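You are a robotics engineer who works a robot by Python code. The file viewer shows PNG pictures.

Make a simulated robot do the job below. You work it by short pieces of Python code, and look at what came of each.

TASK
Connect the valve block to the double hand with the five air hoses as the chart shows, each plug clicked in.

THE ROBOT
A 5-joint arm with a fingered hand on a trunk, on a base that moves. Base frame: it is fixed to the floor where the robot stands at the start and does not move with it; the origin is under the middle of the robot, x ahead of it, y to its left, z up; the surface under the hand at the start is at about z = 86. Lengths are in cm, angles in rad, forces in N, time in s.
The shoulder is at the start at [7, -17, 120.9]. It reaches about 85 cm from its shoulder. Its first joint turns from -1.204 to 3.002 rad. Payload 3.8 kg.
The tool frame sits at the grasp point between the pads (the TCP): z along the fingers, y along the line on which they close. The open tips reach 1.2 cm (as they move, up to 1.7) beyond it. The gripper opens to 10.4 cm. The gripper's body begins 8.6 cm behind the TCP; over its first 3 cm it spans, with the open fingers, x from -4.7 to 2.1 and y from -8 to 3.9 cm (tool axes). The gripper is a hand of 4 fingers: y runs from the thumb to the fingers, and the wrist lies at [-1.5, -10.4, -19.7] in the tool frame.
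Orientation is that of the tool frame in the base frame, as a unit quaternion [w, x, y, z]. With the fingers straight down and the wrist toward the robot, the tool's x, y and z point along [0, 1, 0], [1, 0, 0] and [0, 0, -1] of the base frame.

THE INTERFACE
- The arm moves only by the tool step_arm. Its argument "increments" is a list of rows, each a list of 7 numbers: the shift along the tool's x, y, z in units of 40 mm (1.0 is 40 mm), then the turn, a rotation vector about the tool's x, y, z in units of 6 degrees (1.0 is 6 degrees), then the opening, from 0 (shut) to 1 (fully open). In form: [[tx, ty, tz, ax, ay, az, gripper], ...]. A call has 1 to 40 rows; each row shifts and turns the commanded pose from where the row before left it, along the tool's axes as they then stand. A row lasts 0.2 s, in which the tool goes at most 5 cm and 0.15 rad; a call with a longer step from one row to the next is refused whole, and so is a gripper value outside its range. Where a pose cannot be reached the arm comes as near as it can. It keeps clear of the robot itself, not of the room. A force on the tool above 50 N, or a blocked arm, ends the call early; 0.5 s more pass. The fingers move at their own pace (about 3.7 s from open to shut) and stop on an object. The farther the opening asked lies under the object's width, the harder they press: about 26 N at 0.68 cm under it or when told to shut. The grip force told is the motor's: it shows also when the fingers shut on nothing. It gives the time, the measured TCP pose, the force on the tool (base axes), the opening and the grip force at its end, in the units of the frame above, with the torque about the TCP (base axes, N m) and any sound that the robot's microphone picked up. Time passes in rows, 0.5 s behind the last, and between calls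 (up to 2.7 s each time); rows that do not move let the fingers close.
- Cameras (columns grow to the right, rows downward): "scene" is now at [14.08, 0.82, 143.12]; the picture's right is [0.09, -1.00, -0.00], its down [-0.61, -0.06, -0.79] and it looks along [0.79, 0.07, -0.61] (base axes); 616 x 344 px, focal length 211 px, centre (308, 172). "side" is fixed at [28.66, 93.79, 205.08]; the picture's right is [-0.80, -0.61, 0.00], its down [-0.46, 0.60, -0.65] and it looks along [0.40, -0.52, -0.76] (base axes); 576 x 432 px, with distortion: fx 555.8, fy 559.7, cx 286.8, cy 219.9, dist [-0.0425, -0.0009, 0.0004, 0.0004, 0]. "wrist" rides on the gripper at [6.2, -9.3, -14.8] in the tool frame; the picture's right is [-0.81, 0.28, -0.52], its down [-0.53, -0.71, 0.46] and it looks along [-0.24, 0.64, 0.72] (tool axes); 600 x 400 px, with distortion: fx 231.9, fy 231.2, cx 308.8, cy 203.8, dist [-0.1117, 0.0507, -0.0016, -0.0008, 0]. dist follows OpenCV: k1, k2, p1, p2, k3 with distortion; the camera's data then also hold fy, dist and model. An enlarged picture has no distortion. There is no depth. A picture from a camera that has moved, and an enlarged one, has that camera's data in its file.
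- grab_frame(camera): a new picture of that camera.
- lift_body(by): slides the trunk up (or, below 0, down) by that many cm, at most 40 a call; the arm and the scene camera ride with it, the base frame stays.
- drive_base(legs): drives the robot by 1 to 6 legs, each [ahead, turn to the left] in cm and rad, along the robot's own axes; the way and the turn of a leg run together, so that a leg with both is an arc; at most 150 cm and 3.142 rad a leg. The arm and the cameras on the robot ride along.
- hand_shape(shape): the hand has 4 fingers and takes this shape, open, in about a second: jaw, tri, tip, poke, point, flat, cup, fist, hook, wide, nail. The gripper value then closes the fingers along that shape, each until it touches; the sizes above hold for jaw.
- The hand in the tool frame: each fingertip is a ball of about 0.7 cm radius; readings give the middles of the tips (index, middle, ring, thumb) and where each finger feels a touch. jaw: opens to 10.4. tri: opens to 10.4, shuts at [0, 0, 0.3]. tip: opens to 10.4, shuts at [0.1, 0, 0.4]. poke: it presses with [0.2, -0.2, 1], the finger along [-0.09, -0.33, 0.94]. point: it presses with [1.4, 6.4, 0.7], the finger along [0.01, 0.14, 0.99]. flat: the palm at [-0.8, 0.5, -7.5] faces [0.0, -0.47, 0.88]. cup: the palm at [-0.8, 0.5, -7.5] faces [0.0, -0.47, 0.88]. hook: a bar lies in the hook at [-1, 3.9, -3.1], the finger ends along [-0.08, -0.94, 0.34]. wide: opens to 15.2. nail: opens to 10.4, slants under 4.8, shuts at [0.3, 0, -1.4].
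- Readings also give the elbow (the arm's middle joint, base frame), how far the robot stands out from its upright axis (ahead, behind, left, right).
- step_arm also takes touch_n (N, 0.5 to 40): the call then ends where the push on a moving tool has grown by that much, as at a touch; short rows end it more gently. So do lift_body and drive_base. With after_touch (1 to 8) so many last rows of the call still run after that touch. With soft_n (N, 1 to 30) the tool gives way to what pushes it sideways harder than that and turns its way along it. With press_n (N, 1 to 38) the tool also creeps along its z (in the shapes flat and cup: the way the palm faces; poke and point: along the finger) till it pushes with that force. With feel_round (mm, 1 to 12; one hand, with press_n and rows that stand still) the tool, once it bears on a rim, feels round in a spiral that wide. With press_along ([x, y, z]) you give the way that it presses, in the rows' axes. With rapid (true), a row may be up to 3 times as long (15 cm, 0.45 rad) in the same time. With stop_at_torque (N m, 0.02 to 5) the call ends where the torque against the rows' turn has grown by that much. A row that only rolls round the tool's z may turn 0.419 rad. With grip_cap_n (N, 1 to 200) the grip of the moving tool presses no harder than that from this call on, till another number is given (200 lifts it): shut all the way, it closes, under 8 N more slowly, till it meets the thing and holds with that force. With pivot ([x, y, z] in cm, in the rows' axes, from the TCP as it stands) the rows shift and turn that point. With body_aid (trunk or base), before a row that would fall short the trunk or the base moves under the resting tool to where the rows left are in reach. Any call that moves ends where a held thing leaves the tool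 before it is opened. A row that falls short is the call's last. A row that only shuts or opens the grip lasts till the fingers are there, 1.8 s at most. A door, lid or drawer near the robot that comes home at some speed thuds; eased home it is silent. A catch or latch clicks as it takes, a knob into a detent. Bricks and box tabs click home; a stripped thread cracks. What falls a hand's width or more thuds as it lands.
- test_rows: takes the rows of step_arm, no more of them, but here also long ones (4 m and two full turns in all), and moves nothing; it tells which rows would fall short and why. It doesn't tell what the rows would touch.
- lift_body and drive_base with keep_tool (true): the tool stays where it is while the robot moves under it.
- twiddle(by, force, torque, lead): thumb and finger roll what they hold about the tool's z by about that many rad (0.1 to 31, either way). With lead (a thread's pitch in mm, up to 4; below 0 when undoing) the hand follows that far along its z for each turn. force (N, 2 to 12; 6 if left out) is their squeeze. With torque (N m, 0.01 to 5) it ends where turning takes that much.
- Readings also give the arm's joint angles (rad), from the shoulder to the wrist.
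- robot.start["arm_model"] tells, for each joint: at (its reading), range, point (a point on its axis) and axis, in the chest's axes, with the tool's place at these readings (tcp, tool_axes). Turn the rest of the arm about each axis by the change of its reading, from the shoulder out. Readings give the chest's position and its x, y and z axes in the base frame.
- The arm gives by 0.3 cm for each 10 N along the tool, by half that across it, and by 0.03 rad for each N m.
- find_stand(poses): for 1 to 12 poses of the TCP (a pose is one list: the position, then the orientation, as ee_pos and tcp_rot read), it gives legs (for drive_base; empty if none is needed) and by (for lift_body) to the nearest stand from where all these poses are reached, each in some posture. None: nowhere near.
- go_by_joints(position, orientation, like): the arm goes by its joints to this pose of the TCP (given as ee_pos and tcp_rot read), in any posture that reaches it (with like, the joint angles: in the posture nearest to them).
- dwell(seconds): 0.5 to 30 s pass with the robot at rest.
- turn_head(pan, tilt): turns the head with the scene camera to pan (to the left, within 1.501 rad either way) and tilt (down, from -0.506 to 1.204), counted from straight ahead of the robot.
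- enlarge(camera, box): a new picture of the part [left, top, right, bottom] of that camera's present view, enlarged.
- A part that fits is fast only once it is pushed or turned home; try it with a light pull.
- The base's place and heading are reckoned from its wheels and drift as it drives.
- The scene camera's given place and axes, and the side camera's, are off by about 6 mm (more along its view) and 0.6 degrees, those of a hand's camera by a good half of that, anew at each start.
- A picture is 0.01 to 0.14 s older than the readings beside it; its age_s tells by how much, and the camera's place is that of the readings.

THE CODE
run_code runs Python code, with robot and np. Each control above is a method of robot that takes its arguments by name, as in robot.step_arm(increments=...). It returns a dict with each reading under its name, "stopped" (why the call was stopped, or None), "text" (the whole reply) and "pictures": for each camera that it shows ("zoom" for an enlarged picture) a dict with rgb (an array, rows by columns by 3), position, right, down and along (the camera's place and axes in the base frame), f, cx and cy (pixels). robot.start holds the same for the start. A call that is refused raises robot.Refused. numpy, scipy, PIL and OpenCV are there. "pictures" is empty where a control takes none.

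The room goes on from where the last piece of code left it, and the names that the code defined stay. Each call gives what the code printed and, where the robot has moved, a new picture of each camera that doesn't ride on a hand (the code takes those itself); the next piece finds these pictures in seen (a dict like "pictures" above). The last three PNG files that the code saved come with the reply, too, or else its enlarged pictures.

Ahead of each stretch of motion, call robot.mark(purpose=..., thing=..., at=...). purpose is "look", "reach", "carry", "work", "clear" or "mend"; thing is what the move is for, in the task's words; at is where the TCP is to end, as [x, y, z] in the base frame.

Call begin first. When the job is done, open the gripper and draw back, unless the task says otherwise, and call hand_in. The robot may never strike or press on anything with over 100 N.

Request:
begin()

```text
The code runs in /workdir/runs/start0.
clock: 0.0
ee_pos: [58.04, -14.88, 100.66]
tcp_rot: [-0.003, 0.704, 0.71, 0.004]
force: [0.1, 0.2, 0.0]
wrist_torque: [-0.01, 0.02, 0.01]
finger_gap: 10.36
gripper_force: 0.1
shape: jaw
fingertips: [[0.6, 5.79, 0.32], [-1.13, 5.94, 0.44], [-2.71, 5.85, -0.05], [0.0, -5.86, 0.18]]
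joint angles: [0.707, -0.012, 0.0, 1.932, 0.0, -1.991, 0.002]
elbow: [31.19, -16.67, 97.13]
trunk travel left (down, up): [-66.1, 27.9]
robot x, y, heading: [-0.37, 0.24, -0.0]
stands out: [65.6, 27.2, 30.9, 30.9]
chest position: [0.01, -0.14, 120.97]
chest axes: [[1.0, 0.0, -0.0001], [0.0, 1.0, 0.0001], [0.0001, -0.0001, 1.0]]
head pan, tilt: [0.093, 0.658]
at 0 s; pictures: scene, side
```

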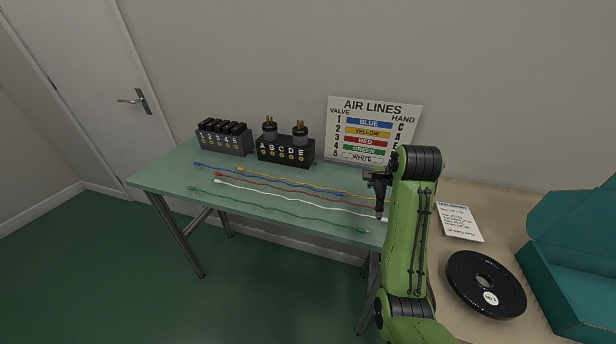

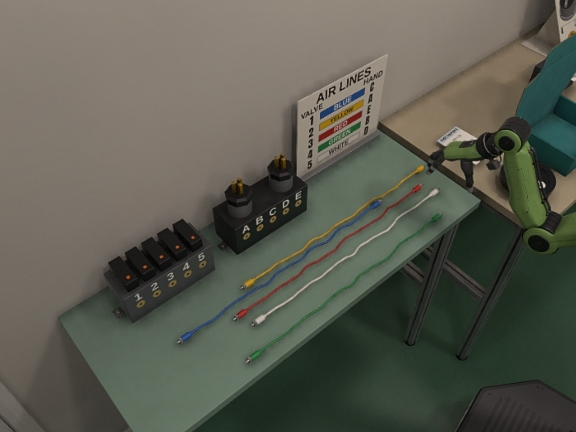

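```python
from PIL import Image
import json
def save(p,name): Image.fromarray(np.asarray(p['rgb']).astype('uint8')).save(name)
print({k:v for k,v in robot.start.items() if k not in('pictures','text')})
for c,p in robot.start['pictures'].items(): print(c,{k:v for k,v in p.items() if k!='rgb'})
r=robot.enlarge(camera='side',box=[280,45,410,185]); save(r['pictures']['zoom'],'a.png'); print(r['text'])
r=robot.enlarge(camera='side',box=[90,205,230,330]); save(r['pictures']['zoom'],'b.png')
r=robot.enlarge(camera='side',box=[200,140,330,260]); save(r['pictures']['zoom'],'c.png')
print({k:v for k,v in r['pictures']['zoom'].items() if k!='rgb'}, r['pictures']['zoom']['rgb'].shape)
```

```text
{'stopped': None, 'clock': 0.0, 'ee_pos': [58.04, -14.88, 100.66], 'tcp_rot': [-0.003, 0.704, 0.71, 0.004], 'force': [0.1, 0.2, 0.0], 'wrist_torque': [-0.01, 0.02, 0.01], 'finger_gap': 10.36, 'gripper_force': 0.1, 'shape': 'jaw', 'fingertips': [[0.6, 5.79, 0.32], [-1.13, 5.94, 0.44], [-2.71, 5.85, -0.05], [0.0, -5.86, 0.18]], 'joint angles': [0.707, -0.012, 0.0, 1.932, 0.0, -1.991, 0.002], 'elbow': [31.19, -16.67, 97.13], 'trunk travel left (down, up)': [-66.1, 27.9], 'robot x, y, heading': [-0.37, 0.24, -0.0], 'stands out': [65.6, 27.2, 30.9, 30.9], 'chest position': [0.01, -0.14, 120.97], 'chest axes': [[1.0, 0.0, -0.0001], [0.0, 1.0, 0.0001], [0.0001, -0.0001, 1.0]], 'head pan, tilt': [0.093, 0.658], 'arm_model': {'at': [0.70616, -0.01257, 0.0, 1.93138, 0.0, -1.99177, 0.00122], 'range': [[-1.15192, 2.96706], [-0.40143, 2.56563], [0.0, 0.0], [0.03491, 2.51327], [0.0, 0.0], [-2.00713, 2.00713], [-3.00197, 3.00197]], 'point': [[6.99, -10.03, 0.01], [6.99, -16.94, 0.01], [13.6, -16.82, -7.74], [31.28, -16.52, -23.9], [38.26, -16.52, -17.39], [47.57, -16.61, -0.51], [50.88, -16.54, -4.9]], 'axis':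 [[0.0, -1.0, 0.0001], [-0.7608, -0.0001, -0.649], [0.0, 0.0, 0.0], [0.0081, -0.9999, -0.0094], [0.0, 0.0, 0.0], [0.0081, -0.9999, -0.0094], [0.6018, 0.0124, -0.7985]], 'slides': [False, False, False, False, False, False, False], 'tcp': [58.0, -14.83, -20.22], 'tool_axes': [[-0.0071, 0.9999, 0.0102], [1.0, 0.0071, 0.0001], [0.0, 0.0102, -0.9999]]}}
scene {'position': array([ 14.08,   0.82, 143.12]), 'right': array([ 9.180e-02, -9.958e-01, -1.000e-04]), 'down': array([-0.609 , -0.0561, -0.7912]), 'along': array([ 0.7878,  0.0727, -0.6116]), 'f': 211.3, 'cx': 308.0, 'cy': 172.0, 'age_s': 0.03}
wrist {'position': array([ 48.68,  -8.63, 115.52]), 'right': array([ 0.2807, -0.8144,  0.508 ]), 'down': array([-0.7094, -0.5326, -0.4617]), 'along': array([ 0.6466, -0.2308, -0.7271]), 'f': 231.9, 'cx': 308.8, 'cy': 203.8, 'fy': 231.2, 'dist': array([-0.1117,  0.0507, -0.0016, -0.0008,  0.    ]), 'model': 'radial', 'age_s': 0.028}
side {'position': array([ 28.66,  93.79, 205.08]), 'right': array([-0.7956, -0.6059,  0.    ]), 'down': array([-0.459 ,  0.6027, -0.6527]), 'along': array([ 0.3954, -0.5193, -0.7576]), 'f': 555.8, 'cx': 286.8, 'cy': 219.9, 'fy': 559.7, 'dist': array([-0.0425, -0.0009,  0.0004,  0.0004,  0.    ]), 'model': 'radial', 'age_s': 0.044}
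3.10 times; it has an f, cx and cy of its own
{'position': array([ 28.66,  93.79, 205.08]), 'right': array([-0.7956, -0.6059,  0.    ]), 'down': array([-0.459 ,  0.6027, -0.6527]), 'along': array([ 0.3954, -0.5193, -0.7576]), 'f': 2026.3, 'cx': 367.7, 'cy': 289.7, 'age_s': 0.044} (435, 576, 3)
at 0 s; pictures: a.png, b.png, c.png
```

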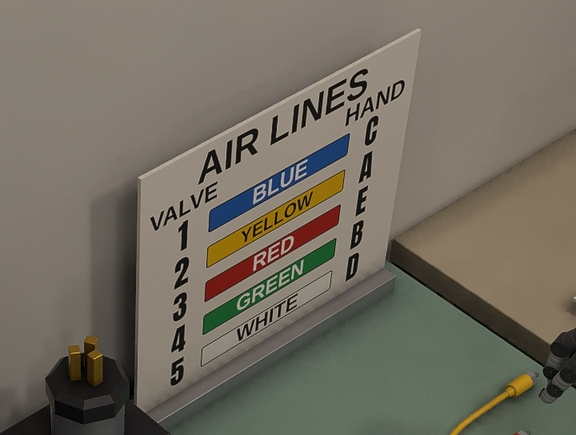

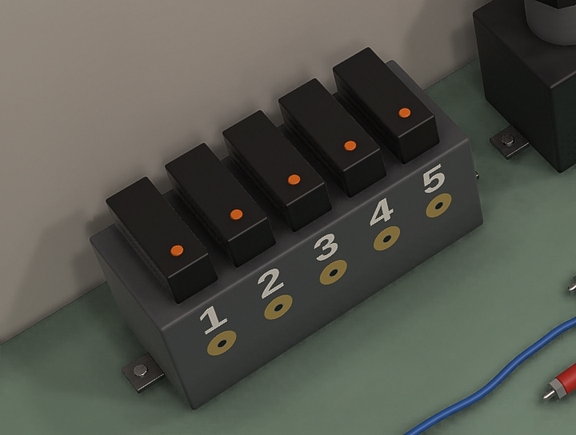

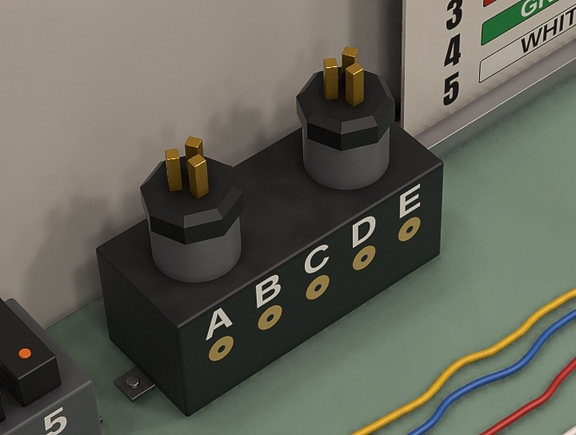

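```python
Z={}
def zoom(cam,box,name):
    r=robot.enlarge(camera=cam,box=box); p=r['pictures']['zoom']; Z[name]=p; save(p,name+'.png'); print(name,r['text'],p['rgb'].shape,p['f'],p['cx'],p['cy']); return p
zoom('side',[165,270,293,366],'sL')
zoom('side',[350,150,462,234],'sR')
save(robot.start['pictures']['wrist'],'w.png')
```

```text
sL 4.48 times; it has an f, cx and cy of its own (435, 576, 3) 2489.0 548.1 -220.4
sR 5.11 times; it has an f, cx and cy of its own (435, 576, 3) 2838.9 -323.1 359.8
at 0 s; pictures: sL.png, sR.png, w.png
```

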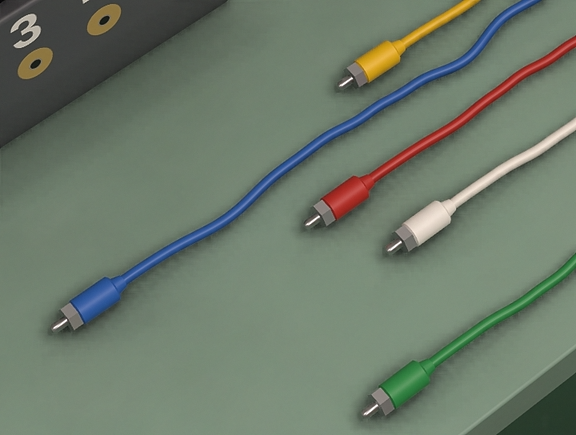

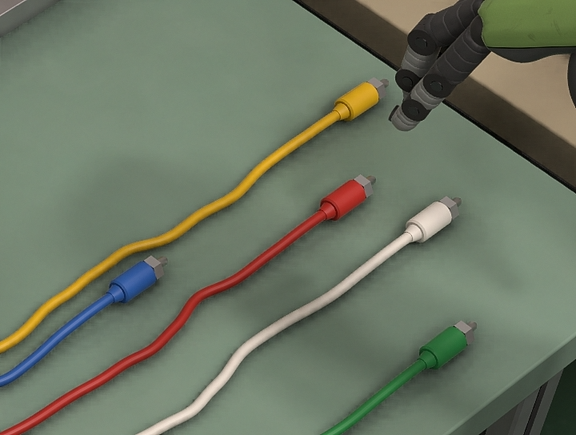

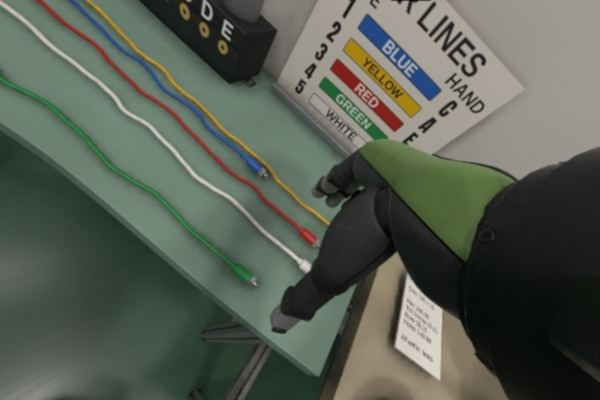

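```python
zoom('scene',[175,145,278,203],'cL')
zoom('scene',[180,110,283,168],'cV')
zoom('scene',[235,112,338,170],'cH')
```

```text
cL 5.93 times; it has an f, cx and cy of its own (344, 616, 3) 1253.1 791.4 160.1
cV 5.93 times; it has an f, cx and cy of its own (344, 616, 3) 1253.1 761.7 367.7
cH 5.93 times; it has an f, cx and cy of its own (344, 616, 3) 1253.1 435.5 355.9
at 0 s; pictures: cL.png, cV.png, cH.png
```

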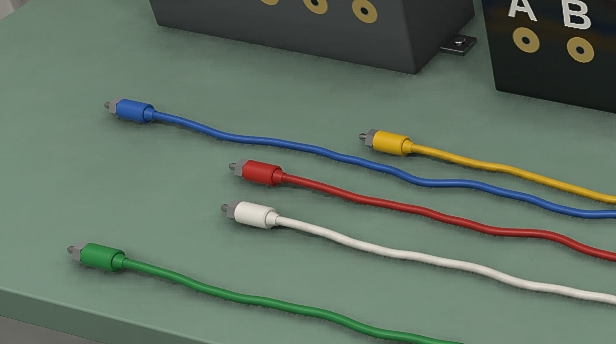

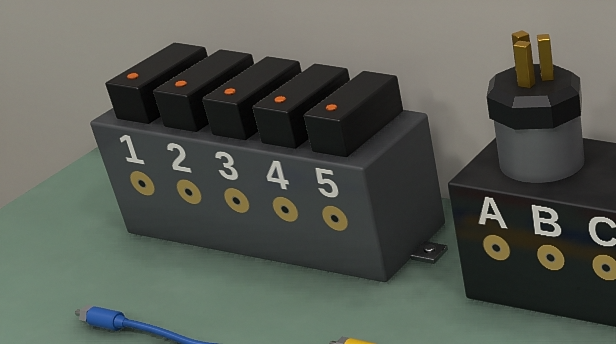

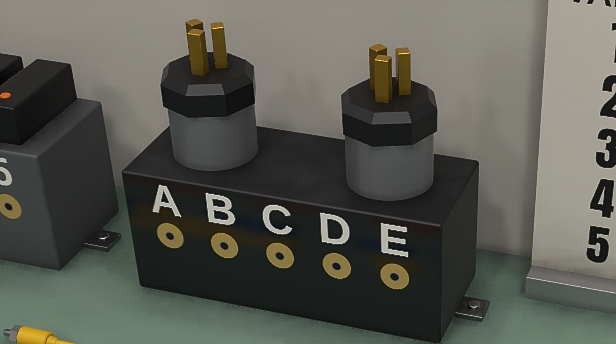

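```python
import cv2
from scipy import ndimage as ndi
from scipy.spatial.transform import Rotation as Rot
from scipy.optimize import least_squares
np.set_printoptions(precision=3,suppress=True,linewidth=160)
def camR(p): return np.array([p['right'],p['down'],p['along']],float).T
def ray(p,u,v):
    f=p['f'];fy=p.get('fy',f)
    if p.get('dist') is not None:
        K=np.array([[f,0,p['cx']],[0,fy,p['cy']],[0,0,1.]])
        xy=cv2.undistortPoints(np.array([[[u,v]]],float),K,np.array(p['dist'],float))[0,0]
    else: xy=[(u-p['cx'])/f,(v-p['cy'])/fy]
    d=camR(p)@np.array([xy[0],xy[1],1.]); return np.array(p['position'],float),d/np.linalg.norm(d)
def proj(p,X):
    X=np.atleast_2d(X); c=(X-p['position'])@camR(p); x=c[:,0]/c[:,2]; y=c[:,1]/c[:,2]
    if p.get('dist') is not None:
        k1,k2,p1,p2,k3=p['dist']; r2=x*x+y*y; s=1+k1*r2+k2*r2*r2
        x,y=x*s+2*p1*x*y+p2*(r2+2*x*x), y*s+p1*(r2+2*y*y)+2*p2*x*y
    return np.stack([p['f']*x+p['cx'],p.get('fy',p['f'])*y+p['cy']],1).squeeze()
def tri(rays):
    A=np.zeros((3,3));b=np.zeros(3)
    for o,d in rays:
        M=np.eye(3)-np.outer(d,d);A+=M;b+=M@o
    X=np.linalg.solve(A,b); return X,[float(np.linalg.norm(np.cross(X-o,d))) for o,d in rays]
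def onz(p,u,v,z):
    o,d=ray(p,u,v); return o+d*(z-o[2])/d[2]
def brass(p,amin=60):
    im=np.asarray(p['rgb']).astype(float); R,G,B=im[...,0],im[...,1],im[...,2]
    m=(R-B>30)&(G-B>20)&(R>75)&(R-G<45)&(R>=G)
    m2=ndi.binary_fill_holes(m); lab,n=ndi.label(m2); out=[]
    for i in range(1,n+1):
        k=lab==i
        if k.sum()>amin and (k&~m).sum()>3:
            y,x=np.nonzero(k); out.append((x.mean()+.5,y.mean()+.5,k.sum(),(k&~m).sum()))
    return sorted(out)
zoom('side',[120,240,216,312],'sV');zoom('side',[225,180,321,252],'sH')
for n in ['sV','cV','sH','cH']: print(n,np.array(brass(Z[n])))
```

```text
sV 5.95 times; it has an f, cx and cy of its own (435, 576, 3) 3306.0 997.2 -115.2
sH 6.00 times; it has an f, cx and cy of its own (435, 576, 3) 3334.4 370.9 240.8
sV [[ 125.116  382.378 1430.     153.   ]
 [ 221.787  321.051 1364.     147.   ]
 [ 315.81   261.383 1319.     137.   ]
 [ 407.14   203.509 1271.     130.   ]
 [ 495.983  147.099 1218.     126.   ]]
cV [[142.286 183.257 407.     42.   ]
 [189.062 191.834 416.     44.   ]
 [236.745 200.408 433.     44.   ]
 [285.436 209.33  453.     45.   ]
 [334.922 218.287 464.     48.   ]
 [496.578 247.518 513.     52.   ]
 [545.296  53.379 471.      7.   ]
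 [550.837 257.445 525.     56.   ]
 [605.094 267.193 488.     56.   ]]
sH [[  49.631   29.661  929.       4.   ]
 [ 129.711  337.682 1081.     113.   ]
 [ 210.026  286.672 1048.     108.   ]
 [ 288.372  236.929 1003.     102.   ]
 [ 364.844  188.378  970.      96.   ]
 [ 439.199  141.134  931.      93.   ]]
cH [[  9.858 206.772 416.     48.   ]
 [ 37.693 336.825 662.     38.   ]
 [170.408 235.636 509.     52.   ]
 [224.594 245.538 522.     55.   ]
 [280.024 255.581 542.     55.   ]
 [336.926 265.92  559.     61.   ]
 [394.754 276.33  578.     60.   ]]
at 0 s; pictures: sV.png, sH.png
```

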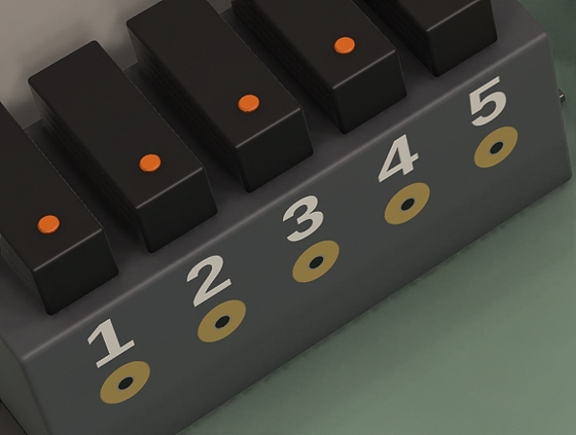

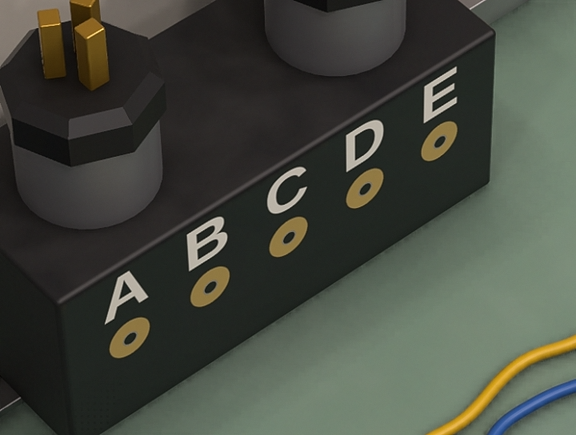

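```python
sV=np.array(brass(Z['sV']))[:,:2]; cV=np.array(brass(Z['cV']))[:5,:2]
sH=np.array(brass(Z['sH']))[1:,:2]; cH=np.array(brass(Z['cH']))[2:,:2]
P0={}
for i in range(5):
    X,e=tri([ray(Z['sV'],*sV[i]),ray(Z['cV'],*cV[i])]);P0[str(i+1)]=X;print(i+1,X,e)
for i in range(5):
    X,e=tri([ray(Z['sH'],*sH[i]),ray(Z['cH'],*cH[i])]);P0['ABCDE'[i]]=X;print('ABCDE'[i],X,e)
tips={'blue':((51,331),(104,105),(127,277),(156,115)),'yellow':((338,89),(359,137),(405,43),(412,148)),'red':((305,227),(229,166),(373,176),(283,177)),'white':((387,253),(221,208),(455,202),(277,219)),'green':((363,415),(68,250),(434,361),(125,263))}
for k,v in tips.items():
    a=tri([ray(Z['sL'],*v[0]),ray(Z['cL'],*v[1])]);b=tri([ray(Z['sL'],*v[2]),ray(Z['cL'],*v[3])]);print(k,a,b[0],np.linalg.norm(a[0]-b[0]))
for k,v in {'blue':((167,259),(110,298)),'yellow':((388,81),(335,116)),'red':((375,178),(321,215)),'white':((461,200),(407,237)),'green':((477,324),(421,363))}.items():
    print(k,onz(Z['sR'],*v[0],86.8),onz(Z['sR'],*v[1],86.8))
s=robot.start['pictures']['side']
for uv in [(58,319),(480,203),(378,131),(180,432),(133,432)]: print(uv,onz(s,*uv,86))
s=robot.start['pictures']['scene']
for uv in [(124,180),(380,247),(197,134)]: print(uv,onz(s,*uv,86))
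zoom('side',[160,300,256,372],'sB')
im=Image.open('sB.png').crop((60,140,260,290)).resize((1000,750),Image.BICUBIC);im.save('x.png')
```

```text
1 [98.566 58.786 93.09 ] [0.24973589970492133, 0.24973589970491294]
2 [97.645 54.437 93.049] [0.24794151036319706, 0.2479415103632071]
3 [96.716 50.087 93.026] [0.24266885720289924, 0.24266885720291448]
4 [95.79  45.738 92.988] [0.24050388636939002, 0.24050388636939427]
5 [94.852 41.397 92.973] [0.2409884175067975, 0.24098841750678704]
A [91.939 27.846 92.914] [0.23084816912921544, 0.2308481691292162]
B [91.001 23.498 92.893] [0.23482140593756406, 0.23482140593755232]
C [90.058 19.15  92.881] [0.23657943595577818, 0.23657943595582231]
D [89.12  14.788 92.859] [0.23748357130204617, 0.2374835713020617]
E [88.175 10.453 92.858] [0.23996310959180128, 0.23996310959181355]
blue (array([86.886, 59.732, 88.468]), [0.27731791028672936, 0.27731791028674596]) [85.891 55.08  88.557] 4.758223947721413
yellow (array([84.938, 39.171, 88.236]), [0.22231109545427258, 0.22231109545428882]) [83.753 34.679 88.494] 4.65243816753226
red (array([80.542, 47.016, 88.386]), [0.22339385798184527, 0.22339385798184874]) [79.529 42.515 88.589] 4.618043834538037
white (array([76.07 , 45.537, 88.322]), [0.21641435208589546, 0.21641435208592777]) [75.022 41.047 88.595] 4.6185831437401506
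green (array([70.989, 53.5  , 88.416]), [0.27001337458680413, 0.2700133745868047]) [69.985 49.029 88.544] 4.584054398163692
blue [ 72.844 -10.136  86.8  ] [73.849 -5.63  86.8  ]
yellow [ 69.796 -30.759  86.8  ] [ 70.875 -26.171  86.8  ]
red [ 66.525 -23.017  86.8  ] [ 67.575 -18.481  86.8  ]
white [ 61.721 -24.443  86.8  ] [ 62.82  -19.921  86.8  ]
green [ 56.591 -16.329  86.8  ] [ 57.725 -11.871  86.8  ]
(58, 319) [116.383  72.     86.   ]
(480, 203) [ 49.877 -27.146  86.   ]
(378, 131) [ 90.17  -36.439  86.   ]
(180, 432) [72.927 73.469 86.   ]
(133, 432) [80.935 79.669 86.   ]
(124, 180) [75.059 84.32  86.   ]
(380, 247) [ 52.668 -17.519  86.   ]
(197, 134) [117.435  74.573  86.   ]
sB 5.96 times; it has an f, cx and cy of its own (435, 576, 3) 3311.7 759.9 -471.9
at 0 s; pictures: sB.png, x.png
```

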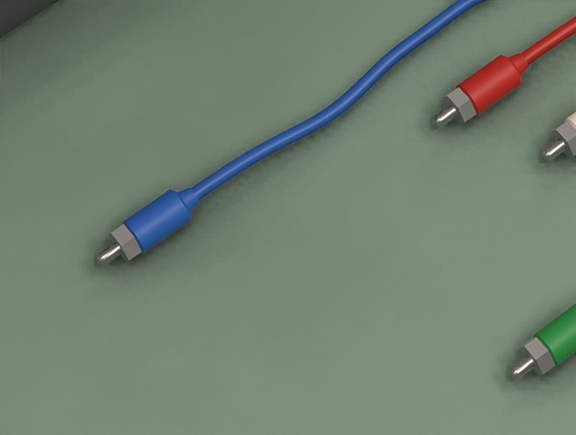

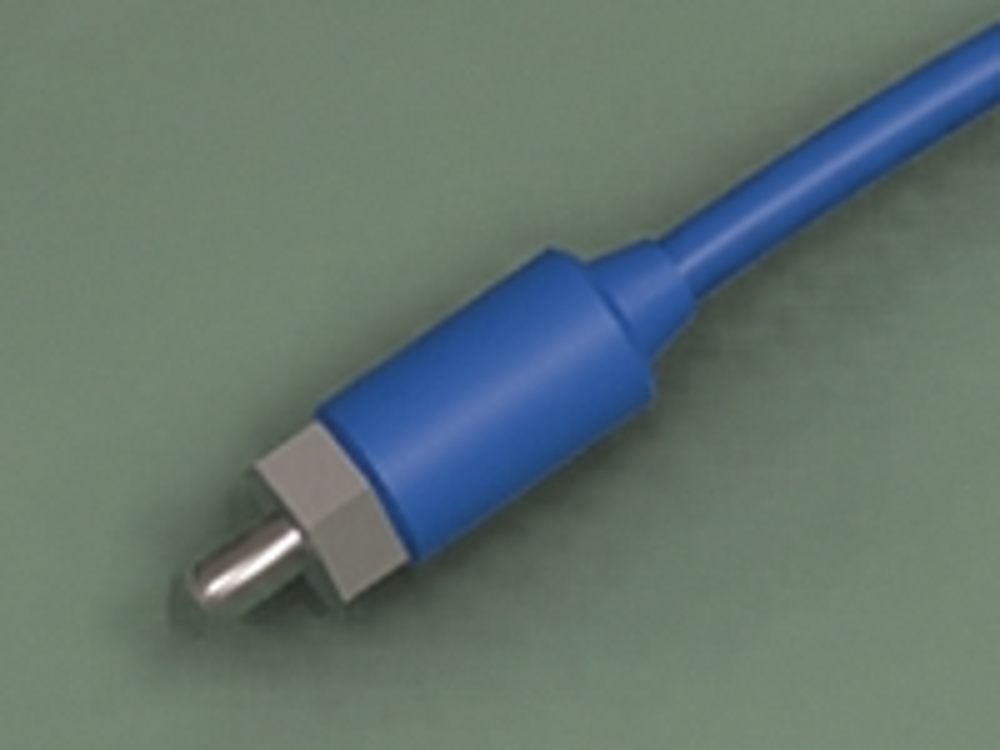

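```python
zoom('side',[420,118,520,198],'h1')
zoom('wrist',[240,120,540,340],'h2')
zoom('scene',[330,155,450,228],'h3')
```

```text
h1 5.42 times; it has an f, cx and cy of its own (435, 576, 3) 3011.3 -711.1 553.2
h2 1.69 times; it has an f, cx and cy of its own (396, 600, 3) 391.4 152.0 150.1
h3 4.71 times; it has an f, cx and cy of its own (344, 616, 3) 995.6 -78.4 80.1
at 0 s; pictures: h1.png, h2.png, h3.png
```

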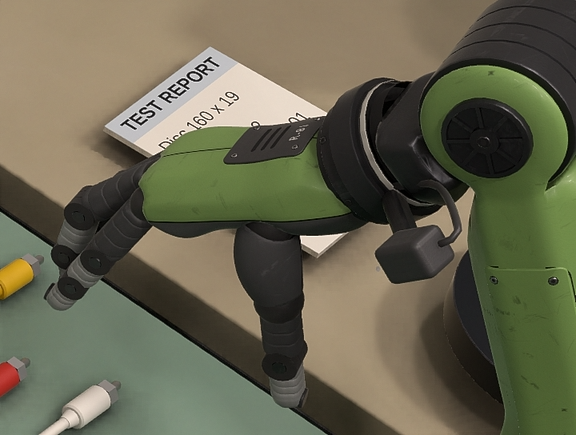

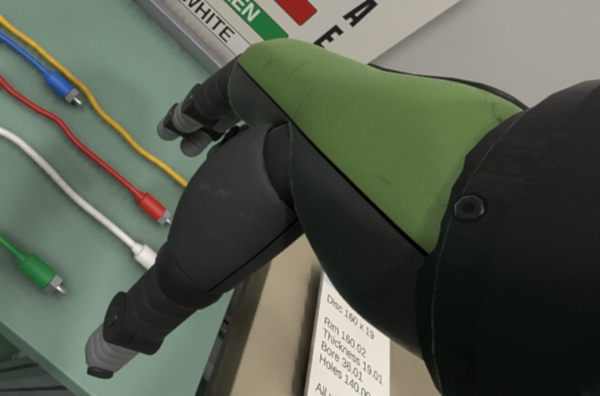

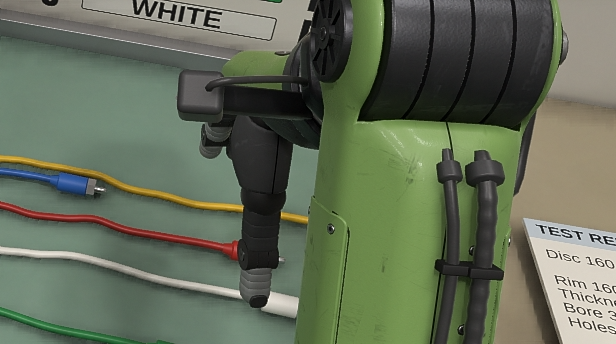

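```python
AM=robot.start['arm_model']; JI=[0,1,3,5,6]
Q0=np.array(AM['at'])[JI]; RNG=np.array(AM['range'])[JI]; JP=np.array(AM['point'])[JI]; JA=np.array(AM['axis'])[JI]; JA/=np.linalg.norm(JA,axis=1)[:,None]
T0=np.array(AM['tcp']); R0=Rot.from_matrix(np.array(AM['tool_axes']).T).as_matrix()
def rod(a,t):
    K=np.array([[0,-a[2],a[1]],[a[2],0,-a[0]],[-a[1],a[0],0]]); return np.eye(3)+np.sin(t)*K+(1-np.cos(t))*K@K
def fk(q,full=False):
    R=np.eye(3);t=np.zeros(3);pts=[]
    for i in range(5):
        pts.append(R@JP[i]+t)
        Ri=rod(JA[i],q[i]-Q0[i]); t=R@(JP[i]-Ri@JP[i])+t; R=R@Ri
    return (R@T0+t,R@R0,pts) if full else (R@T0+t,R@R0)
def q2R(q): return Rot.from_quat([q[1],q[2],q[3],q[0]]).as_matrix()
def R2q(R): x=Rot.from_matrix(R).as_quat(); return [x[3],x[0],x[1],x[2]]
s=robot.start
p,R=fk(np.array(s['joint angles'])[JI]); print(p+s['chest position'],s['ee_pos'],Rot.from_matrix(R.T@q2R(s['tcp_rot'])).as_rotvec())
print('roll axis in tool',R0.T@JA[4],R0.T@(JP[4]-T0),R0.T@(JP[3]-T0))
U=P0['1']-P0['E'];U[2]=0;U/=np.linalg.norm(U);N=np.array([U[1],-U[0],0]);print(U,N,np.arctan2(N[1],N[0]))
def nu(X): return np.array([X@N,X@U,X[2]])
for k in P0: print(k,nu(P0[k]))
zoom('side',[90,205,230,330],'b');zoom('side',[200,140,330,260],'c')
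for nm,a,b in [('Vtop L',('b',163,327),('cV',91,121)),('Vtop R',('b',470,138),('cV',362,168)),('Vbot L',('b',193,408),('cV',129,233)),('Vbot R',('b',482,227),('cV',385,281)),('dot1',('b',177,251),('cV',133,76)),('dot5',('b',405,113),('cV',331,107)),('sol5 front top R',('b',436,117),('cV',340,124)),
 ('Htop L',('c',180,329),('cH',122,171)),('Htop R',('c',443,162),('cH',441,224)),('Hbot L',('c',189,416),('cH',140,286)),('Hbot R',('c',439,254),('cH',440,341)),('jaw',('c',198,159),('cH',197,32)),('jaw2',('c',354,68),('cH',383,58))]:
    X,e=tri([ray(Z[a[0]],*a[1:]),ray(Z[b[0]],*b[1:])]);print(nm,nu(X),np.round(e,2))
Rt=q2R(s['tcp_rot']);ft=np.array(s['fingertips'])@Rt.T+s['ee_pos']
for n in ['h1','h2','h3']: print(n,proj(Z[n],ft))
```

```text
[ 58.042 -14.995 100.817] [58.04, -14.88, 100.66] [ 0.001 -0.    -0.002]
roll axis in tool [-0.     0.602  0.799] [ -1.503  -7.131 -15.337] [ -1.505 -10.441 -19.727]
[0.21  0.978 0.   ] [ 0.978 -0.21   0.   ] -0.21177452490283297
1 [84.008 78.191 93.09 ]
2 [84.021 73.745 93.049]
3 [84.027 69.297 93.026]
4 [84.037 64.851 92.988]
5 [84.032 60.409 92.973]
A [84.032 46.549 92.914]
B [84.028 42.101 92.893]
C [84.021 37.652 92.881]
D [84.021 33.191 92.859]
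E [84.008 28.753 92.858]
b 3.48 times; it has an f, cx and cy of its own (435, 576, 3) 1934.0 731.9 51.9
c 3.65 times; it has an f, cx and cy of its own (435, 576, 3) 2026.3 367.7 289.7
Vtop L [84.148 81.341 98.085] [0.26 0.26]
Vtop R [84.125 56.999 97.863] [0.23 0.23]
Vbot L [84.21  81.527 87.769] [0.36 0.36]
Vbot R [84.083 57.242 87.606] [0.11 0.11]
dot1 [ 86.525  78.181 101.24 ] [0.2 0.2]
dot5 [ 86.495  60.382 101.201] [0.2 0.2]
sol5 front top R [ 85.108  58.814 100.738] [0.24 0.24]
Htop L [84.019 49.814 97.799] [0.15 0.15]
Htop R [84.197 25.38  97.709] [0.2 0.2]
Hbot L [83.995 49.854 87.749] [0.3 0.3]
Hbot R [84.161 25.435 87.618] [0.17 0.17]
jaw [ 88.026  44.417 107.645] [0.23 0.23]
jaw2 [ 88.068  30.668 107.556] [0.24 0.24]
h1 [[ 44.469 293.308]
 [ 57.443 274.58 ]
 [ 75.64  250.832]
 [268.227 386.193]]
h2 [[171.576 136.636]
 [194.893 151.92 ]
 [221.005 163.659]
 [111.066 358.872]]
h3 [[224.623 148.057]
 [251.061 149.586]
 [277.963 146.364]
 [269.146 287.063]]
at 0 s; pictures: b.png, c.png
```

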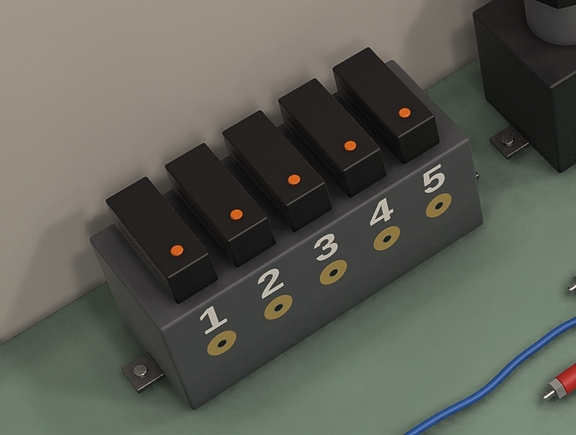

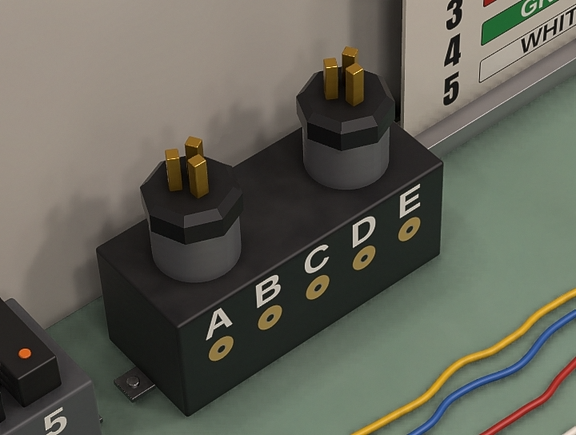

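```python
def Rz(h): return rod([0,0,1],h)
def solve(res,q0):
    r=least_squares(res,np.clip(q0,RNG[:,0]+1e-3,RNG[:,1]-1e-3),bounds=(RNG[:,0],RNG[:,1]),max_nfev=40); return r.x,np.linalg.norm(r.fun)
def pick_ik(B,c,yd,q0=(0.7,0,1.2,-1.3,0)):
    Rb=Rz(B[2]);o=np.array([B[0],B[1],B[3]])
    def res(q):
        p,R=fk(q); return np.r_[Rb@p+o-c,20*(Rb@R[:,1]-yd)]
    q,e=solve(res,q0); return q,e,Rb@fk(q)[1]
def ins_ik(B,c,at,d,q0):
    Rb=Rz(B[2]);o=np.array([B[0],B[1],B[3]])
    def res(q):
        p,R=fk(q); return np.r_[Rb@p+o-c,20*(Rb@R@at-d)]
    q,e=solve(res,q0); return q,e,Rb@fk(q)[1]
LP={'blue':(73,74,78.3),'yellow':(75.5,53,73.8),'red':(69.5,60,69.3),'white':(65.3,57.7,64.8),'green':(58.6,64.5,60.3)}
def evalL(B,pr=False):
    out=[]
    for k,(n,u,pu) in LP.items():
        q,e,R=pick_ik(B,np.array([n,u,87.3]),np.array([1,0,0.])); at=R.T@[0,1,0]; t=np.degrees(np.arcsin(at[2]))
        q2,e2,R2=ins_ik(B,np.array([82.8,pu,91.8]),at,np.array([1,0,0.]),(1,0,1,-1.8,1.5))
        out.append((t,e,np.degrees(np.arcsin(-R2[2,1])),e2))
        if pr: print(k,q,round(e,2),'lean',round(t,1),'|',q2,round(e2,2),'tilt',round(out[-1][2],1))
    return np.array(out)
for B in [(20,80,0,135),(22,85,0,140),(24,80,0,140),(22,90,-0.21,138),(20,65,0.3,138),(20,50,0.6,138),(30,100,-0.5,138)]:
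    print(B);evalL(B,True)
```

```text
(20, 80, 0, 135)
blue [ 0.133 -0.173  1.689 -1.174  0.029] 0.0 lean 10.8 | [ 0.641 -0.176  1.117 -1.599  1.791] 0.0 tilt 46.5
yellow [ 0.209  0.198  1.598 -1.157 -0.051] 0.0 lean -12.9 | [ 1.132 -0.103  0.194 -1.496  1.53 ] 0.19 tilt 39.3
red [ 0.035  0.092  1.844 -1.233 -0.004] 0.0 lean -5.4 | [ 0.864 -0.038  0.761 -1.7    1.542] 0.0 tilt 38.4
white [-0.089  0.156  1.969 -1.235  0.017] 0.0 lean -8.3 | [ 0.922  0.027  0.649 -1.686  1.461] 0.0 tilt 36.5
green [-0.288  0.002  2.155 -1.221  0.001] 0.0 lean -0.1 | [ 0.78   0.091  0.926 -1.706  1.506] 0.0 tilt 33.3
(22, 85, 0, 140)
blue [ 0.062 -0.08   1.627 -1.044  0.006] 0.0 lean 4.8 | [ 0.627 -0.097  1.008 -1.567  1.678] 0.0 tilt 41.8
yellow [ 0.145  0.272  1.471 -0.964 -0.049] 0.0 lean -17.1 | [ 1.052 -0.029  0.191 -1.445  1.419] 0.96 tilt 38.7
red [-0.042  0.186  1.733 -1.046  0.01 ] 0.0 lean -10.3 | [ 0.894  0.034  0.523 -1.562  1.434] 0.0 tilt 36.4
white [-0.169  0.258  1.84  -1.03   0.054] 0.0 lean -12.7 | [ 1.046  0.099  0.2   -1.417  1.349] 0.12 tilt 35.7
green [-0.367  0.136  2.029 -1.018  0.061] 0.0 lean -5.2 | [ 0.806  0.158  0.692 -1.565  1.402] 0.0 tilt 31.3
(24, 80, 0, 140)
blue [ 0.003 -0.176  1.667 -1.025  0.001] 0.0 lean 10.1 | [ 0.494 -0.177  1.192 -1.539  1.762] 0.0 tilt 47.1
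yellow [ 0.079  0.203  1.588 -1.019 -0.02 ] 0.0 lean -12.3 | [ 0.818 -0.1    0.655 -1.642  1.515] 0.0 tilt 40.8
red [-0.1    0.094  1.811 -1.066  0.012] 0.0 lean -5.0 | [ 0.677 -0.038  0.939 -1.686  1.542] 0.0 tilt 38.7
white [-0.226  0.159  1.917 -1.048  0.044] 0.0 lean -7.4 | [ 0.713  0.027  0.878 -1.694  1.475] 0.0 tilt 36.2
green [-0.426  0.002  2.072 -1.     0.001] 0.0 lean -0.1 | [ 0.612  0.092  1.061 -1.672  1.517] 0.0 tilt 32.7
(22, 90, -0.21, 138)
blue [ 0.156 -0.194  1.564 -1.1   -0.221] 0.0 lean 3.4 | [ 0.791 -0.2    0.744 -1.507  1.541] 0.0 tilt 44.9
yellow [ 0.319  0.129  1.337 -0.957 -0.314] 0.0 lean -18.3 | [ 1.094 -0.139  0.179 -1.424  1.307] 3.12 tilt 42.3
red [ 0.105  0.054  1.65  -1.08  -0.271] 0.0 lean -12.7 | [ 1.095 -0.077  0.183 -1.387  1.307] 2.05 tilt 40.3
white [-0.01   0.122  1.769 -1.071 -0.261] 0.0 lean -16.3 | [ 1.1   -0.015  0.189 -1.4    1.22 ] 3.24 tilt 39.3
green [-0.231  0.022  2.001 -1.103 -0.258] 0.0 lean -10.3 | [ 1.095  0.045  0.199 -1.346  1.226] 2.41 tilt 36.8
(20, 65, 0.3, 138)
blue [ 0.068 -0.132  1.622 -0.966  0.387] 0.0 lean 21.7 | [ 0.47  -0.134  1.255 -1.362  2.182] 0.0 tilt 53.0
yellow [ 0.028  0.257  1.711 -1.14   0.357] 0.0 lean -2.7 | [ 0.754 -0.054  0.865 -1.646  1.879] 0.0 tilt 38.7
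red [-0.109  0.112  1.874 -1.117  0.392] 0.0 lean 7.3 | [ 0.572  0.003  1.186 -1.654  1.947] 0.0 tilt 38.8
white [-0.246  0.152  1.996 -1.108  0.422] 0.0 lean 6.2 | [ 0.555  0.069  1.222 -1.705  1.9  ] 0.0 tilt 35.0
green [-0.409 -0.071  2.089 -0.986  0.342] 0.0 lean 15.9 | [ 0.42   0.137  1.411 -1.638  1.989] 0.0 tilt 33.9
(20, 50, 0.6, 138)
blue [ 0.093 -0.059  1.51  -0.743  0.792] 0.0 lean 35.4 | [ 0.4   -0.071  1.237 -0.982  2.697] 0.0 tilt 69.5
yellow [-0.061  0.314  1.777 -1.122  0.764] 0.0 lean 8.3 | [ 0.671  0.009  1.001 -1.538  2.257] 0.0 tilt 41.3
red [-0.165  0.145  1.863 -0.97   0.81 ] 0.0 lean 22.2 | [ 0.428  0.058  1.355 -1.451  2.418] 0.0 tilt 47.3
white [-0.314  0.158  1.979 -0.925  0.846] 0.0 lean 23.4 | [ 0.365  0.121  1.452 -1.507  2.413] 0.0 tilt 43.7
green [-0.414 -0.11   1.978 -0.715  0.717] 0.0 lean 34.4 | [ 0.204  0.189  1.608 -1.372  2.589] 0.0 tilt 48.1
(30, 100, -0.5, 138)
blue [ 0.082 -0.279  1.639 -1.131 -0.585] 0.0 lean -4.0 | [ 0.847 -0.276  0.596 -1.574  1.243] 0.0 tilt 48.8
yellow [ 0.346  0.023  1.279 -0.854 -0.654] 0.0 lean -26.2 | [ 1.098 -0.224  0.141 -1.479  1.008] 4.53 tilt 48.4
red [ 0.1   -0.031  1.632 -0.994 -0.639] 0.0 lean -22.1 | [ 1.104 -0.163  0.15  -1.442  1.001] 4.26 tilt 45.8
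white [-0.001  0.046  1.726 -0.945 -0.643] 0.0 lean -27.3 | [ 1.113 -0.105  0.162 -1.445  0.9  ] 6.25 tilt 44.8
green [-0.254 -0.011  1.983 -0.979 -0.648] 0.0 lean -23.8 | [ 1.114 -0.048  0.177 -1.394  0.891] 6.38 tilt 41.5
at 0 s; pictures: none, as the robot has not moved
```

```python
L1,L2=34.07,28.5; WT=np.array([-1.505,-10.441,-19.727]); RT=np.array([0,.602,.799])
def ik_family(B,P,Rs):
    # P (k,3), Rs (k,3,3) -> q, constraint, ok
    Rb=Rz(B[2]);o=np.array([B[0],B[1],B[3]])
    W=(P+Rs@WT-o)@Rb-np.array([7,-16.8,0]); r=(Rs@RT)@Rb; xt=Rs[:,:,0]@Rb
    d2=(W**2).sum(1); ce=(d2-L1*L1-L2*L2)/(2*L1*L2); ok=np.abs(ce)<0.97
    q4=np.arccos(np.clip(ce,-1,1))+0.191
    wx=L1*np.sin(.087)+L2*np.sin(q4-.104); wz=-(L1*np.cos(.087)+L2*np.cos(q4-.104))
    s2=W[:,1]/wz; ok&=np.abs(s2)<0.985; q2=np.arcsin(np.clip(s2,-1,1))
    q1=np.arctan2(W[:,0],-W[:,2])-np.arctan2(wx,-wz*np.cos(q2))
    c1,s1,c2,s2=np.cos(q1),np.sin(q1),np.cos(q2),np.sin(q2)
    ex=np.stack([c1,0*c1,s1],1); dn=np.stack([s1*c2,-s2,-c1*c2],1); m=np.cross(ex,dn)
    a=np.arctan2((r*ex).sum(1),(r*dn).sum(1)); q6=a-q4
    q7=np.arctan2((np.cross(m,xt)*r).sum(1),(m*xt).sum(1))
    q=np.stack([q1,q2,q4,q6,q7],1); ok&=((q>RNG[:,0]+.05)&(q<RNG[:,1]-.05)).all(1)
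    return q,(r*m).sum(1),ok
def toolR(a,sg,t,phi=0.):
    # plug axis a (horizontal), sg=+1: plug toward tool +x ; lean t ; roll phi (fingers lower)
    a=np.array(a,float);dn=np.array([0,0,-1.]); y0=np.cross(dn,sg*a)
    y=np.cos(phi)*y0+np.sin(phi)*dn; w=np.cos(phi)*dn-np.sin(phi)*y0
    z=np.cos(t)*w+np.sin(t)*a; return np.stack([np.cross(y,z),y,z],1)
TG=np.radians(np.arange(-30,66,4.));PG=np.radians(np.arange(-60,76,5.))
RP={sg:np.array([toolR([0,sg,0],sg,t) for t in TG]) for sg in(1,-1)}
RI={sg:np.array([[toolR([1,0,0],sg,t,p) for p in PG] for t in TG]) for sg in(1,-1)}
def root(G,q,c,ok):
    i=np.nonzero((c[:-1]*c[1:]<=0)&ok[:-1]&ok[1:])[0]
    if not len(i): return np.nan,None
    i=i[np.argmin(np.abs(G[i]))];w=c[i]/(c[i]-c[i+1]);return G[i]+w*(G[i+1]-G[i]),q[i]+w*(q[i+1]-q[i])
def lean_at(B,n,u,sg): return root(TG,*ik_family(B,np.array([[n,u,87.2]]),RP[sg]))
def roll_at(B,u,sg,t): return root(PG,*ik_family(B,np.array([[82.8,u,91.7]]),RI[sg][np.argmin(np.abs(TG-t))]))
PL=[('yellow',75.5,53,73.8,1),('blue',73,74,78.3,1),('red',69.5,60,69.3,1),('white',65.3,57.7,60.3,1),('green',58.6,64.5,64.8,1),
    ('yellow',75,-12.5,46.5,-1),('blue',73.5,8,37.5,-1),('red',70,-5.7,28.5,-1),('white',65.5,-8,33,-1),('green',58.8,-1.3,42,-1)]
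def ev(B,pl=PL):
    o=[]
    for k,n,u,pu,sg in pl:
        t,_=lean_at(B,n,u,sg); ph=roll_at(B,pu,sg,t)[0] if t==t else np.nan; o.append((t,ph))
    return np.degrees(o)
import time,itertools;t0=time.time()
resL=[];resR=[]
for nb,ub,h,z in itertools.product([14,21],range(-20,101,8),np.arange(-.8,2.3,.2),range(118,149,6)):
    B=(nb,ub,h,z);e=ev(B)
    if not np.isnan(e[:5]).any(): resL.append((B,e[:5]))
    if not np.isnan(e[5:]).any(): resR.append((B,e[5:]))
print(time.time()-t0,len(resL),len(resR))
def cost(e,lo,hi): return np.maximum(0,lo-e[:,0]).max()*2+np.maximum(0,e[:,0]-hi).max()*2+np.abs(e[:,1]).max()
for res,lo,hi in((resL,8,40),(resR,33,52)):
    for B,e in sorted(res,key=lambda r:cost(r[1],lo,hi))[:12]: print(np.array(B),e[:,0].round(),e[:,1].round())
    print()
```

```text
6.39393949508667 30 22
[ 21.   60.    0.6 148. ] [ 3. 26. 15. 18. 28.] [32. 51. 34. 28. 41.]
[ 21.   68.    0.6 148. ] [-4. 18.  8. 13. 25.] [24. 37. 25. 18. 29.]
[ 21.   76.    0.6 148. ] [-11.  10.   3.  13.  28.] [18. 26. 16. 11. 21.]
[ 21.   60.    0.4 148. ] [ 4. 25. 13. 13. 21.] [41. 56. 42. 35. 42.]
[ 21.   52.    0.6 148. ] [11. 33. 23. 24. 33.] [41. 66. 46. 38. 53.]
[ 21.   52.    0.6 142. ] [ 8. 34. 22. 23. 33.] [41. 66. 46. 37. 52.]
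[ 21.   60.    0.2 142. ] [ 5. 27. 14. 12. 19.] [48. 62. 49. 42. 47.]
[ 21.   60.    0.6 142. ] [-1. 25. 13. 16. 28.] [29. 50. 33. 26. 39.]
[ 21.   68.    0.4 148. ] [-4. 18.  6.  6. 15.] [33. 45. 33. 26. 32.]
[ 21.   60.    0.4 142. ] [ 2. 26. 13. 13. 22.] [40. 57. 42. 34. 42.]
[ 21.   68.    0.6 142. ] [-9. 16.  5. 12. 28.] [22. 36. 22. 16. 27.]
[ 21.   52.    0.4 142. ] [11. 33. 21. 20. 28.] [49. 70. 53. 45. 55.]

[ 14.  52.  -0. 124.] [49. 33. 47. 51. 47.] [32. 37. 51. 48. 35.]
[ 21.  52.  -0. 130.] [49. 33. 45. 46. 38.] [31. 36. 51. 45. 32.]
[ 14.   36.    0.2 118. ] [49. 26. 45. 50. 44.] [19. 29. 40. 35. 24.]
[ 14.   44.    0.2 130. ] [45. 30. 42. 43. 36.] [29. 36. 47. 42. 32.]
[ 21.  52.  -0. 136.] [46. 30. 41. 42. 35.] [30. 35. 49. 44. 32.]
[ 14.   20.    0.6 124. ] [51. 24. 44. 47. 33.] [13. 31. 37. 31. 23.]
[ 14.   36.    0.2 124. ] [44. 24. 40. 44. 38.] [19. 29. 39. 33. 24.]
[ 14.   28.    0.4 124. ] [46. 23. 41. 45. 35.] [17. 30. 37. 32. 23.]
[ 14.   44.    0.2 136. ] [41. 26. 37. 38. 31.] [29. 35. 45. 41. 32.]
[ 14.  44.  -0. 130.] [40. 23. 37. 41. 36.] [23. 29. 39. 36. 26.]
[ 14.  52.  -0. 118.] [52. 35. 51. 55. 53.] [31. 37. 53. 50. 38.]
[ 14.   36.    0.2 130. ] [40. 21. 36. 38. 31.] [20. 29. 37. 33. 25.]
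at 0 s; pictures: none, as the robot has not moved
```

```python
HS=[112,118,124,130,136,142,148]
def opts(st,pl):
    k,n,u,pu,sg=pl;o=[]
    for z in HS:
        t,_=lean_at((*st,z),n,u,sg)
        if t!=t: continue
        for z2 in HS:
            ph,_=roll_at((*st,z2),pu,sg,t)
            if ph==ph:o.append((z,z2,np.degrees(t),np.degrees(ph)))
    return np.array(o).reshape(-1,4)
def c1(o,sg):
    lo,hi=(8,40) if sg>0 else (35,50)
    return np.maximum(0,lo-o[:,2])*2+np.maximum(0,o[:,2]-hi)*2+np.abs(o[:,3])+0.2*np.abs(o[:,0]-o[:,1])
t0=time.time();TAB={}
for st in itertools.product([20],range(-24,101,8),np.round(np.arange(-.4,2.3,.2),1)):
    row=[]
    for pl in PL:
        o=opts(st,pl)
        if len(o): c=c1(o,pl[4]);i=np.argmin(c);row.append((c[i],*o[i]))
        else: row.append((999,0,0,0,0))
    TAB[st]=np.array(row)
print(time.time()-t0)
for i,pl in enumerate(PL):
    print(pl)
    for st in sorted(TAB,key=lambda s:TAB[s][i,0])[:4]: print('   ',np.array(st),TAB[st][i].round())
for sl in (slice(0,5),slice(5,10),slice(0,10)):
    for st in sorted(TAB,key=lambda s:TAB[s][sl,0].mean())[:3]: print(np.array(st));print(TAB[st][sl,1:].round().T)
```

```text
7.683057069778442
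('yellow', 75.5, 53, 73.8, 1)
    [20.  96.   0.6] [  0. 130. 130.  35.   0.]
    [20.  88.   0.8] [  2. 142. 142.  27.   2.]
    [20.  40.   1.4] [  6. 142. 136.   8.   5.]
    [20.  32.   1.6] [  8. 142. 130.  13.   5.]
('blue', 73, 74, 78.3, 1)
    [20.  96.   0.6] [  2. 136. 136.   8.   2.]
    [20.  88.   0.8] [  3. 148. 142.  14.   1.]
    [20.  64.   1.2] [  3. 136. 142.  12.  -1.]
    [20.  96.   0.8] [  3. 148. 142.  30.   2.]
('red', 69.5, 60, 69.3, 1)
    [20.  32.   1.6] [  1. 136. 136.  20.   1.]
    [20.  96.   0.6] [  2. 142. 142.  25.   2.]
    [20.  40.   1.4] [  4. 136. 142.  13.   3.]
    [20.  88.   0.8] [  5. 148. 142.  35.   4.]
('white', 65.3, 57.7, 60.3, 1)
    [20.  96.   0.6] [  0. 142. 142.  33.  -0.]
    [20.  88.   0.6] [  1. 148. 148.  15.   1.]
    [20.  16.   1.8] [  2. 136. 130.  26.   1.]
    [20.  24.   1.6] [  2. 130. 136.  27.   1.]
('green', 58.6, 64.5, 64.8, 1)
    [20.  96.   0.4] [  4. 142. 130.  29.   1.]
    [20.  96.   0.6] [  4. 148. 142.  33.   3.]
    [20.  88.   0.6] [  5. 148. 130.  37.   1.]
    [20.  32.   1.6] [  7. 124. 136.  26.  -5.]
('yellow', 75, -12.5, 46.5, -1)
    [20.   0.   0.8] [  2. 124. 124.  38.  -2.]
    [20.   8.   0.6] [  3. 124. 124.  36.   3.]
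    [20.  -8.   1.2] [  3. 136. 124.  41.   1.]
    [20.   8.   0.8] [  3. 130. 130.  41.   3.]
('blue', 73.5, 8, 37.5, -1)
    [20. 24.  1.] [  0. 130. 130.  49.   0.]
    [20.  16.   1.2] [  1. 136. 130.  44.   0.]
    [20. 32.  1.] [  3. 136. 142.  44.  -2.]
    [20.   0.   1.4] [  3. 136. 148.  42.  -1.]
('red', 70, -5.7, 28.5, -1)
    [20.   8.   1.2] [  3. 136. 136.  44.   3.]
    [20.  24.   0.8] [  8. 130. 130.  50.  -8.]
    [20.  72.   0.4] [ 13. 124. 124.  53.  -6.]
    [20. 16.  1.] [ 14. 130. 130.  54.   7.]
('white', 65.5, -8, 33, -1)
    [20.   0.   1.4] [  1. 136. 136.  46.   1.]
    [20.  -8.   1.6] [  3. 142. 130.  47.  -0.]
    [20.   0.   1.6] [ 12. 142. 136.  47.  10.]
    [20.   0.   1.8] [ 15. 148. 148.  43.  15.]
('green', 58.8, -1.3, 42, -1)
    [20.   0.   1.8] [  3. 142. 142.  38.   3.]
    [20.  0.  2.] [  6. 148. 148.  35.   6.]
    [20.  32.   0.2] [ 25. 124. 124.  31.  17.]
    [20. 40.  0.] [ 27. 124. 142.  37.  23.]
[20.  96.   0.6]
[[130. 136. 142. 142. 148.]
 [130. 136. 142. 142. 142.]
 [ 35.   8.  25.  33.  33.]
 [  0.   2.   2.  -0.   3.]]
[20.  88.   0.6]
[[136. 148. 142. 148. 148.]
 [130. 142. 130. 148. 130.]
 [ 32.  -2.  32.  15.  37.]
 [  9.  11.   5.   1.   1.]]
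[20.  80.   0.6]
[[136. 148. 136. 148. 148.]
 [142. 136. 142. 136. 130.]
 [  3.   5.   3.  10.  30.]
 [ 14.  18.  10.   0.   8.]]
[20.  32.   0.2]
[[130. 118. 124. 118. 124.]
 [136. 118. 124. 118. 124.]
 [ 38.  22.  38.  48.  31.]
 [ 15.  23.  31.  26.  17.]]
[20. 48.  0.]
[[130. 118. 142. 136. 124.]
 [130. 118. 142. 136. 124.]
 [ 46.  35.  35.  40.  43.]
 [ 25.  31.  41.  38.  28.]]
[20. 40.  0.]
[[112. 112. 130. 130. 124.]
 [148. 118. 130. 130. 142.]
 [ 51.  25.  35.  38.  37.]
 [ 25.  23.  33.  29.  23.]]
[20.  56.   0.2]
[[142. 148. 148. 148. 148. 130. 136. 142. 142. 148.]
 [142. 142. 148. 148. 148. 130. 136. 148. 148. 148.]
 [  9.  28.  17.  15.  22.  53.  36.  41.  40.  28.]
 [ 51.  67.  52.  44.  51.  44.  48.  56.  51.  41.]]
[20.  56.   0.4]
[[148. 148. 130. 130. 130. 130. 136. 142. 142. 148.]
 [142. 148. 130. 130. 130. 112. 148. 148. 148. 148.]
 [  8.  28.  16.  15.  27.  51.  37.  37.  33.  18.]
 [ 44.  62.  45.  37.  48. -33.  52.  60.  55.  47.]]
[20.  48.   0.4]
[[142. 148. 148. 148. 148. 142. 130. 142. 148. 148.]
 [142. 142. 148. 148. 148. 142. 148. 148. 148. 148.]
 [ 15.  36.  24.  23.  30.  41.  40.  31.  27.   8.]
 [ 53.  73.  58.  48.  58.  36.  45.  52.  48.  41.]]
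at 0 s; pictures: none, as the robot has not moved
```

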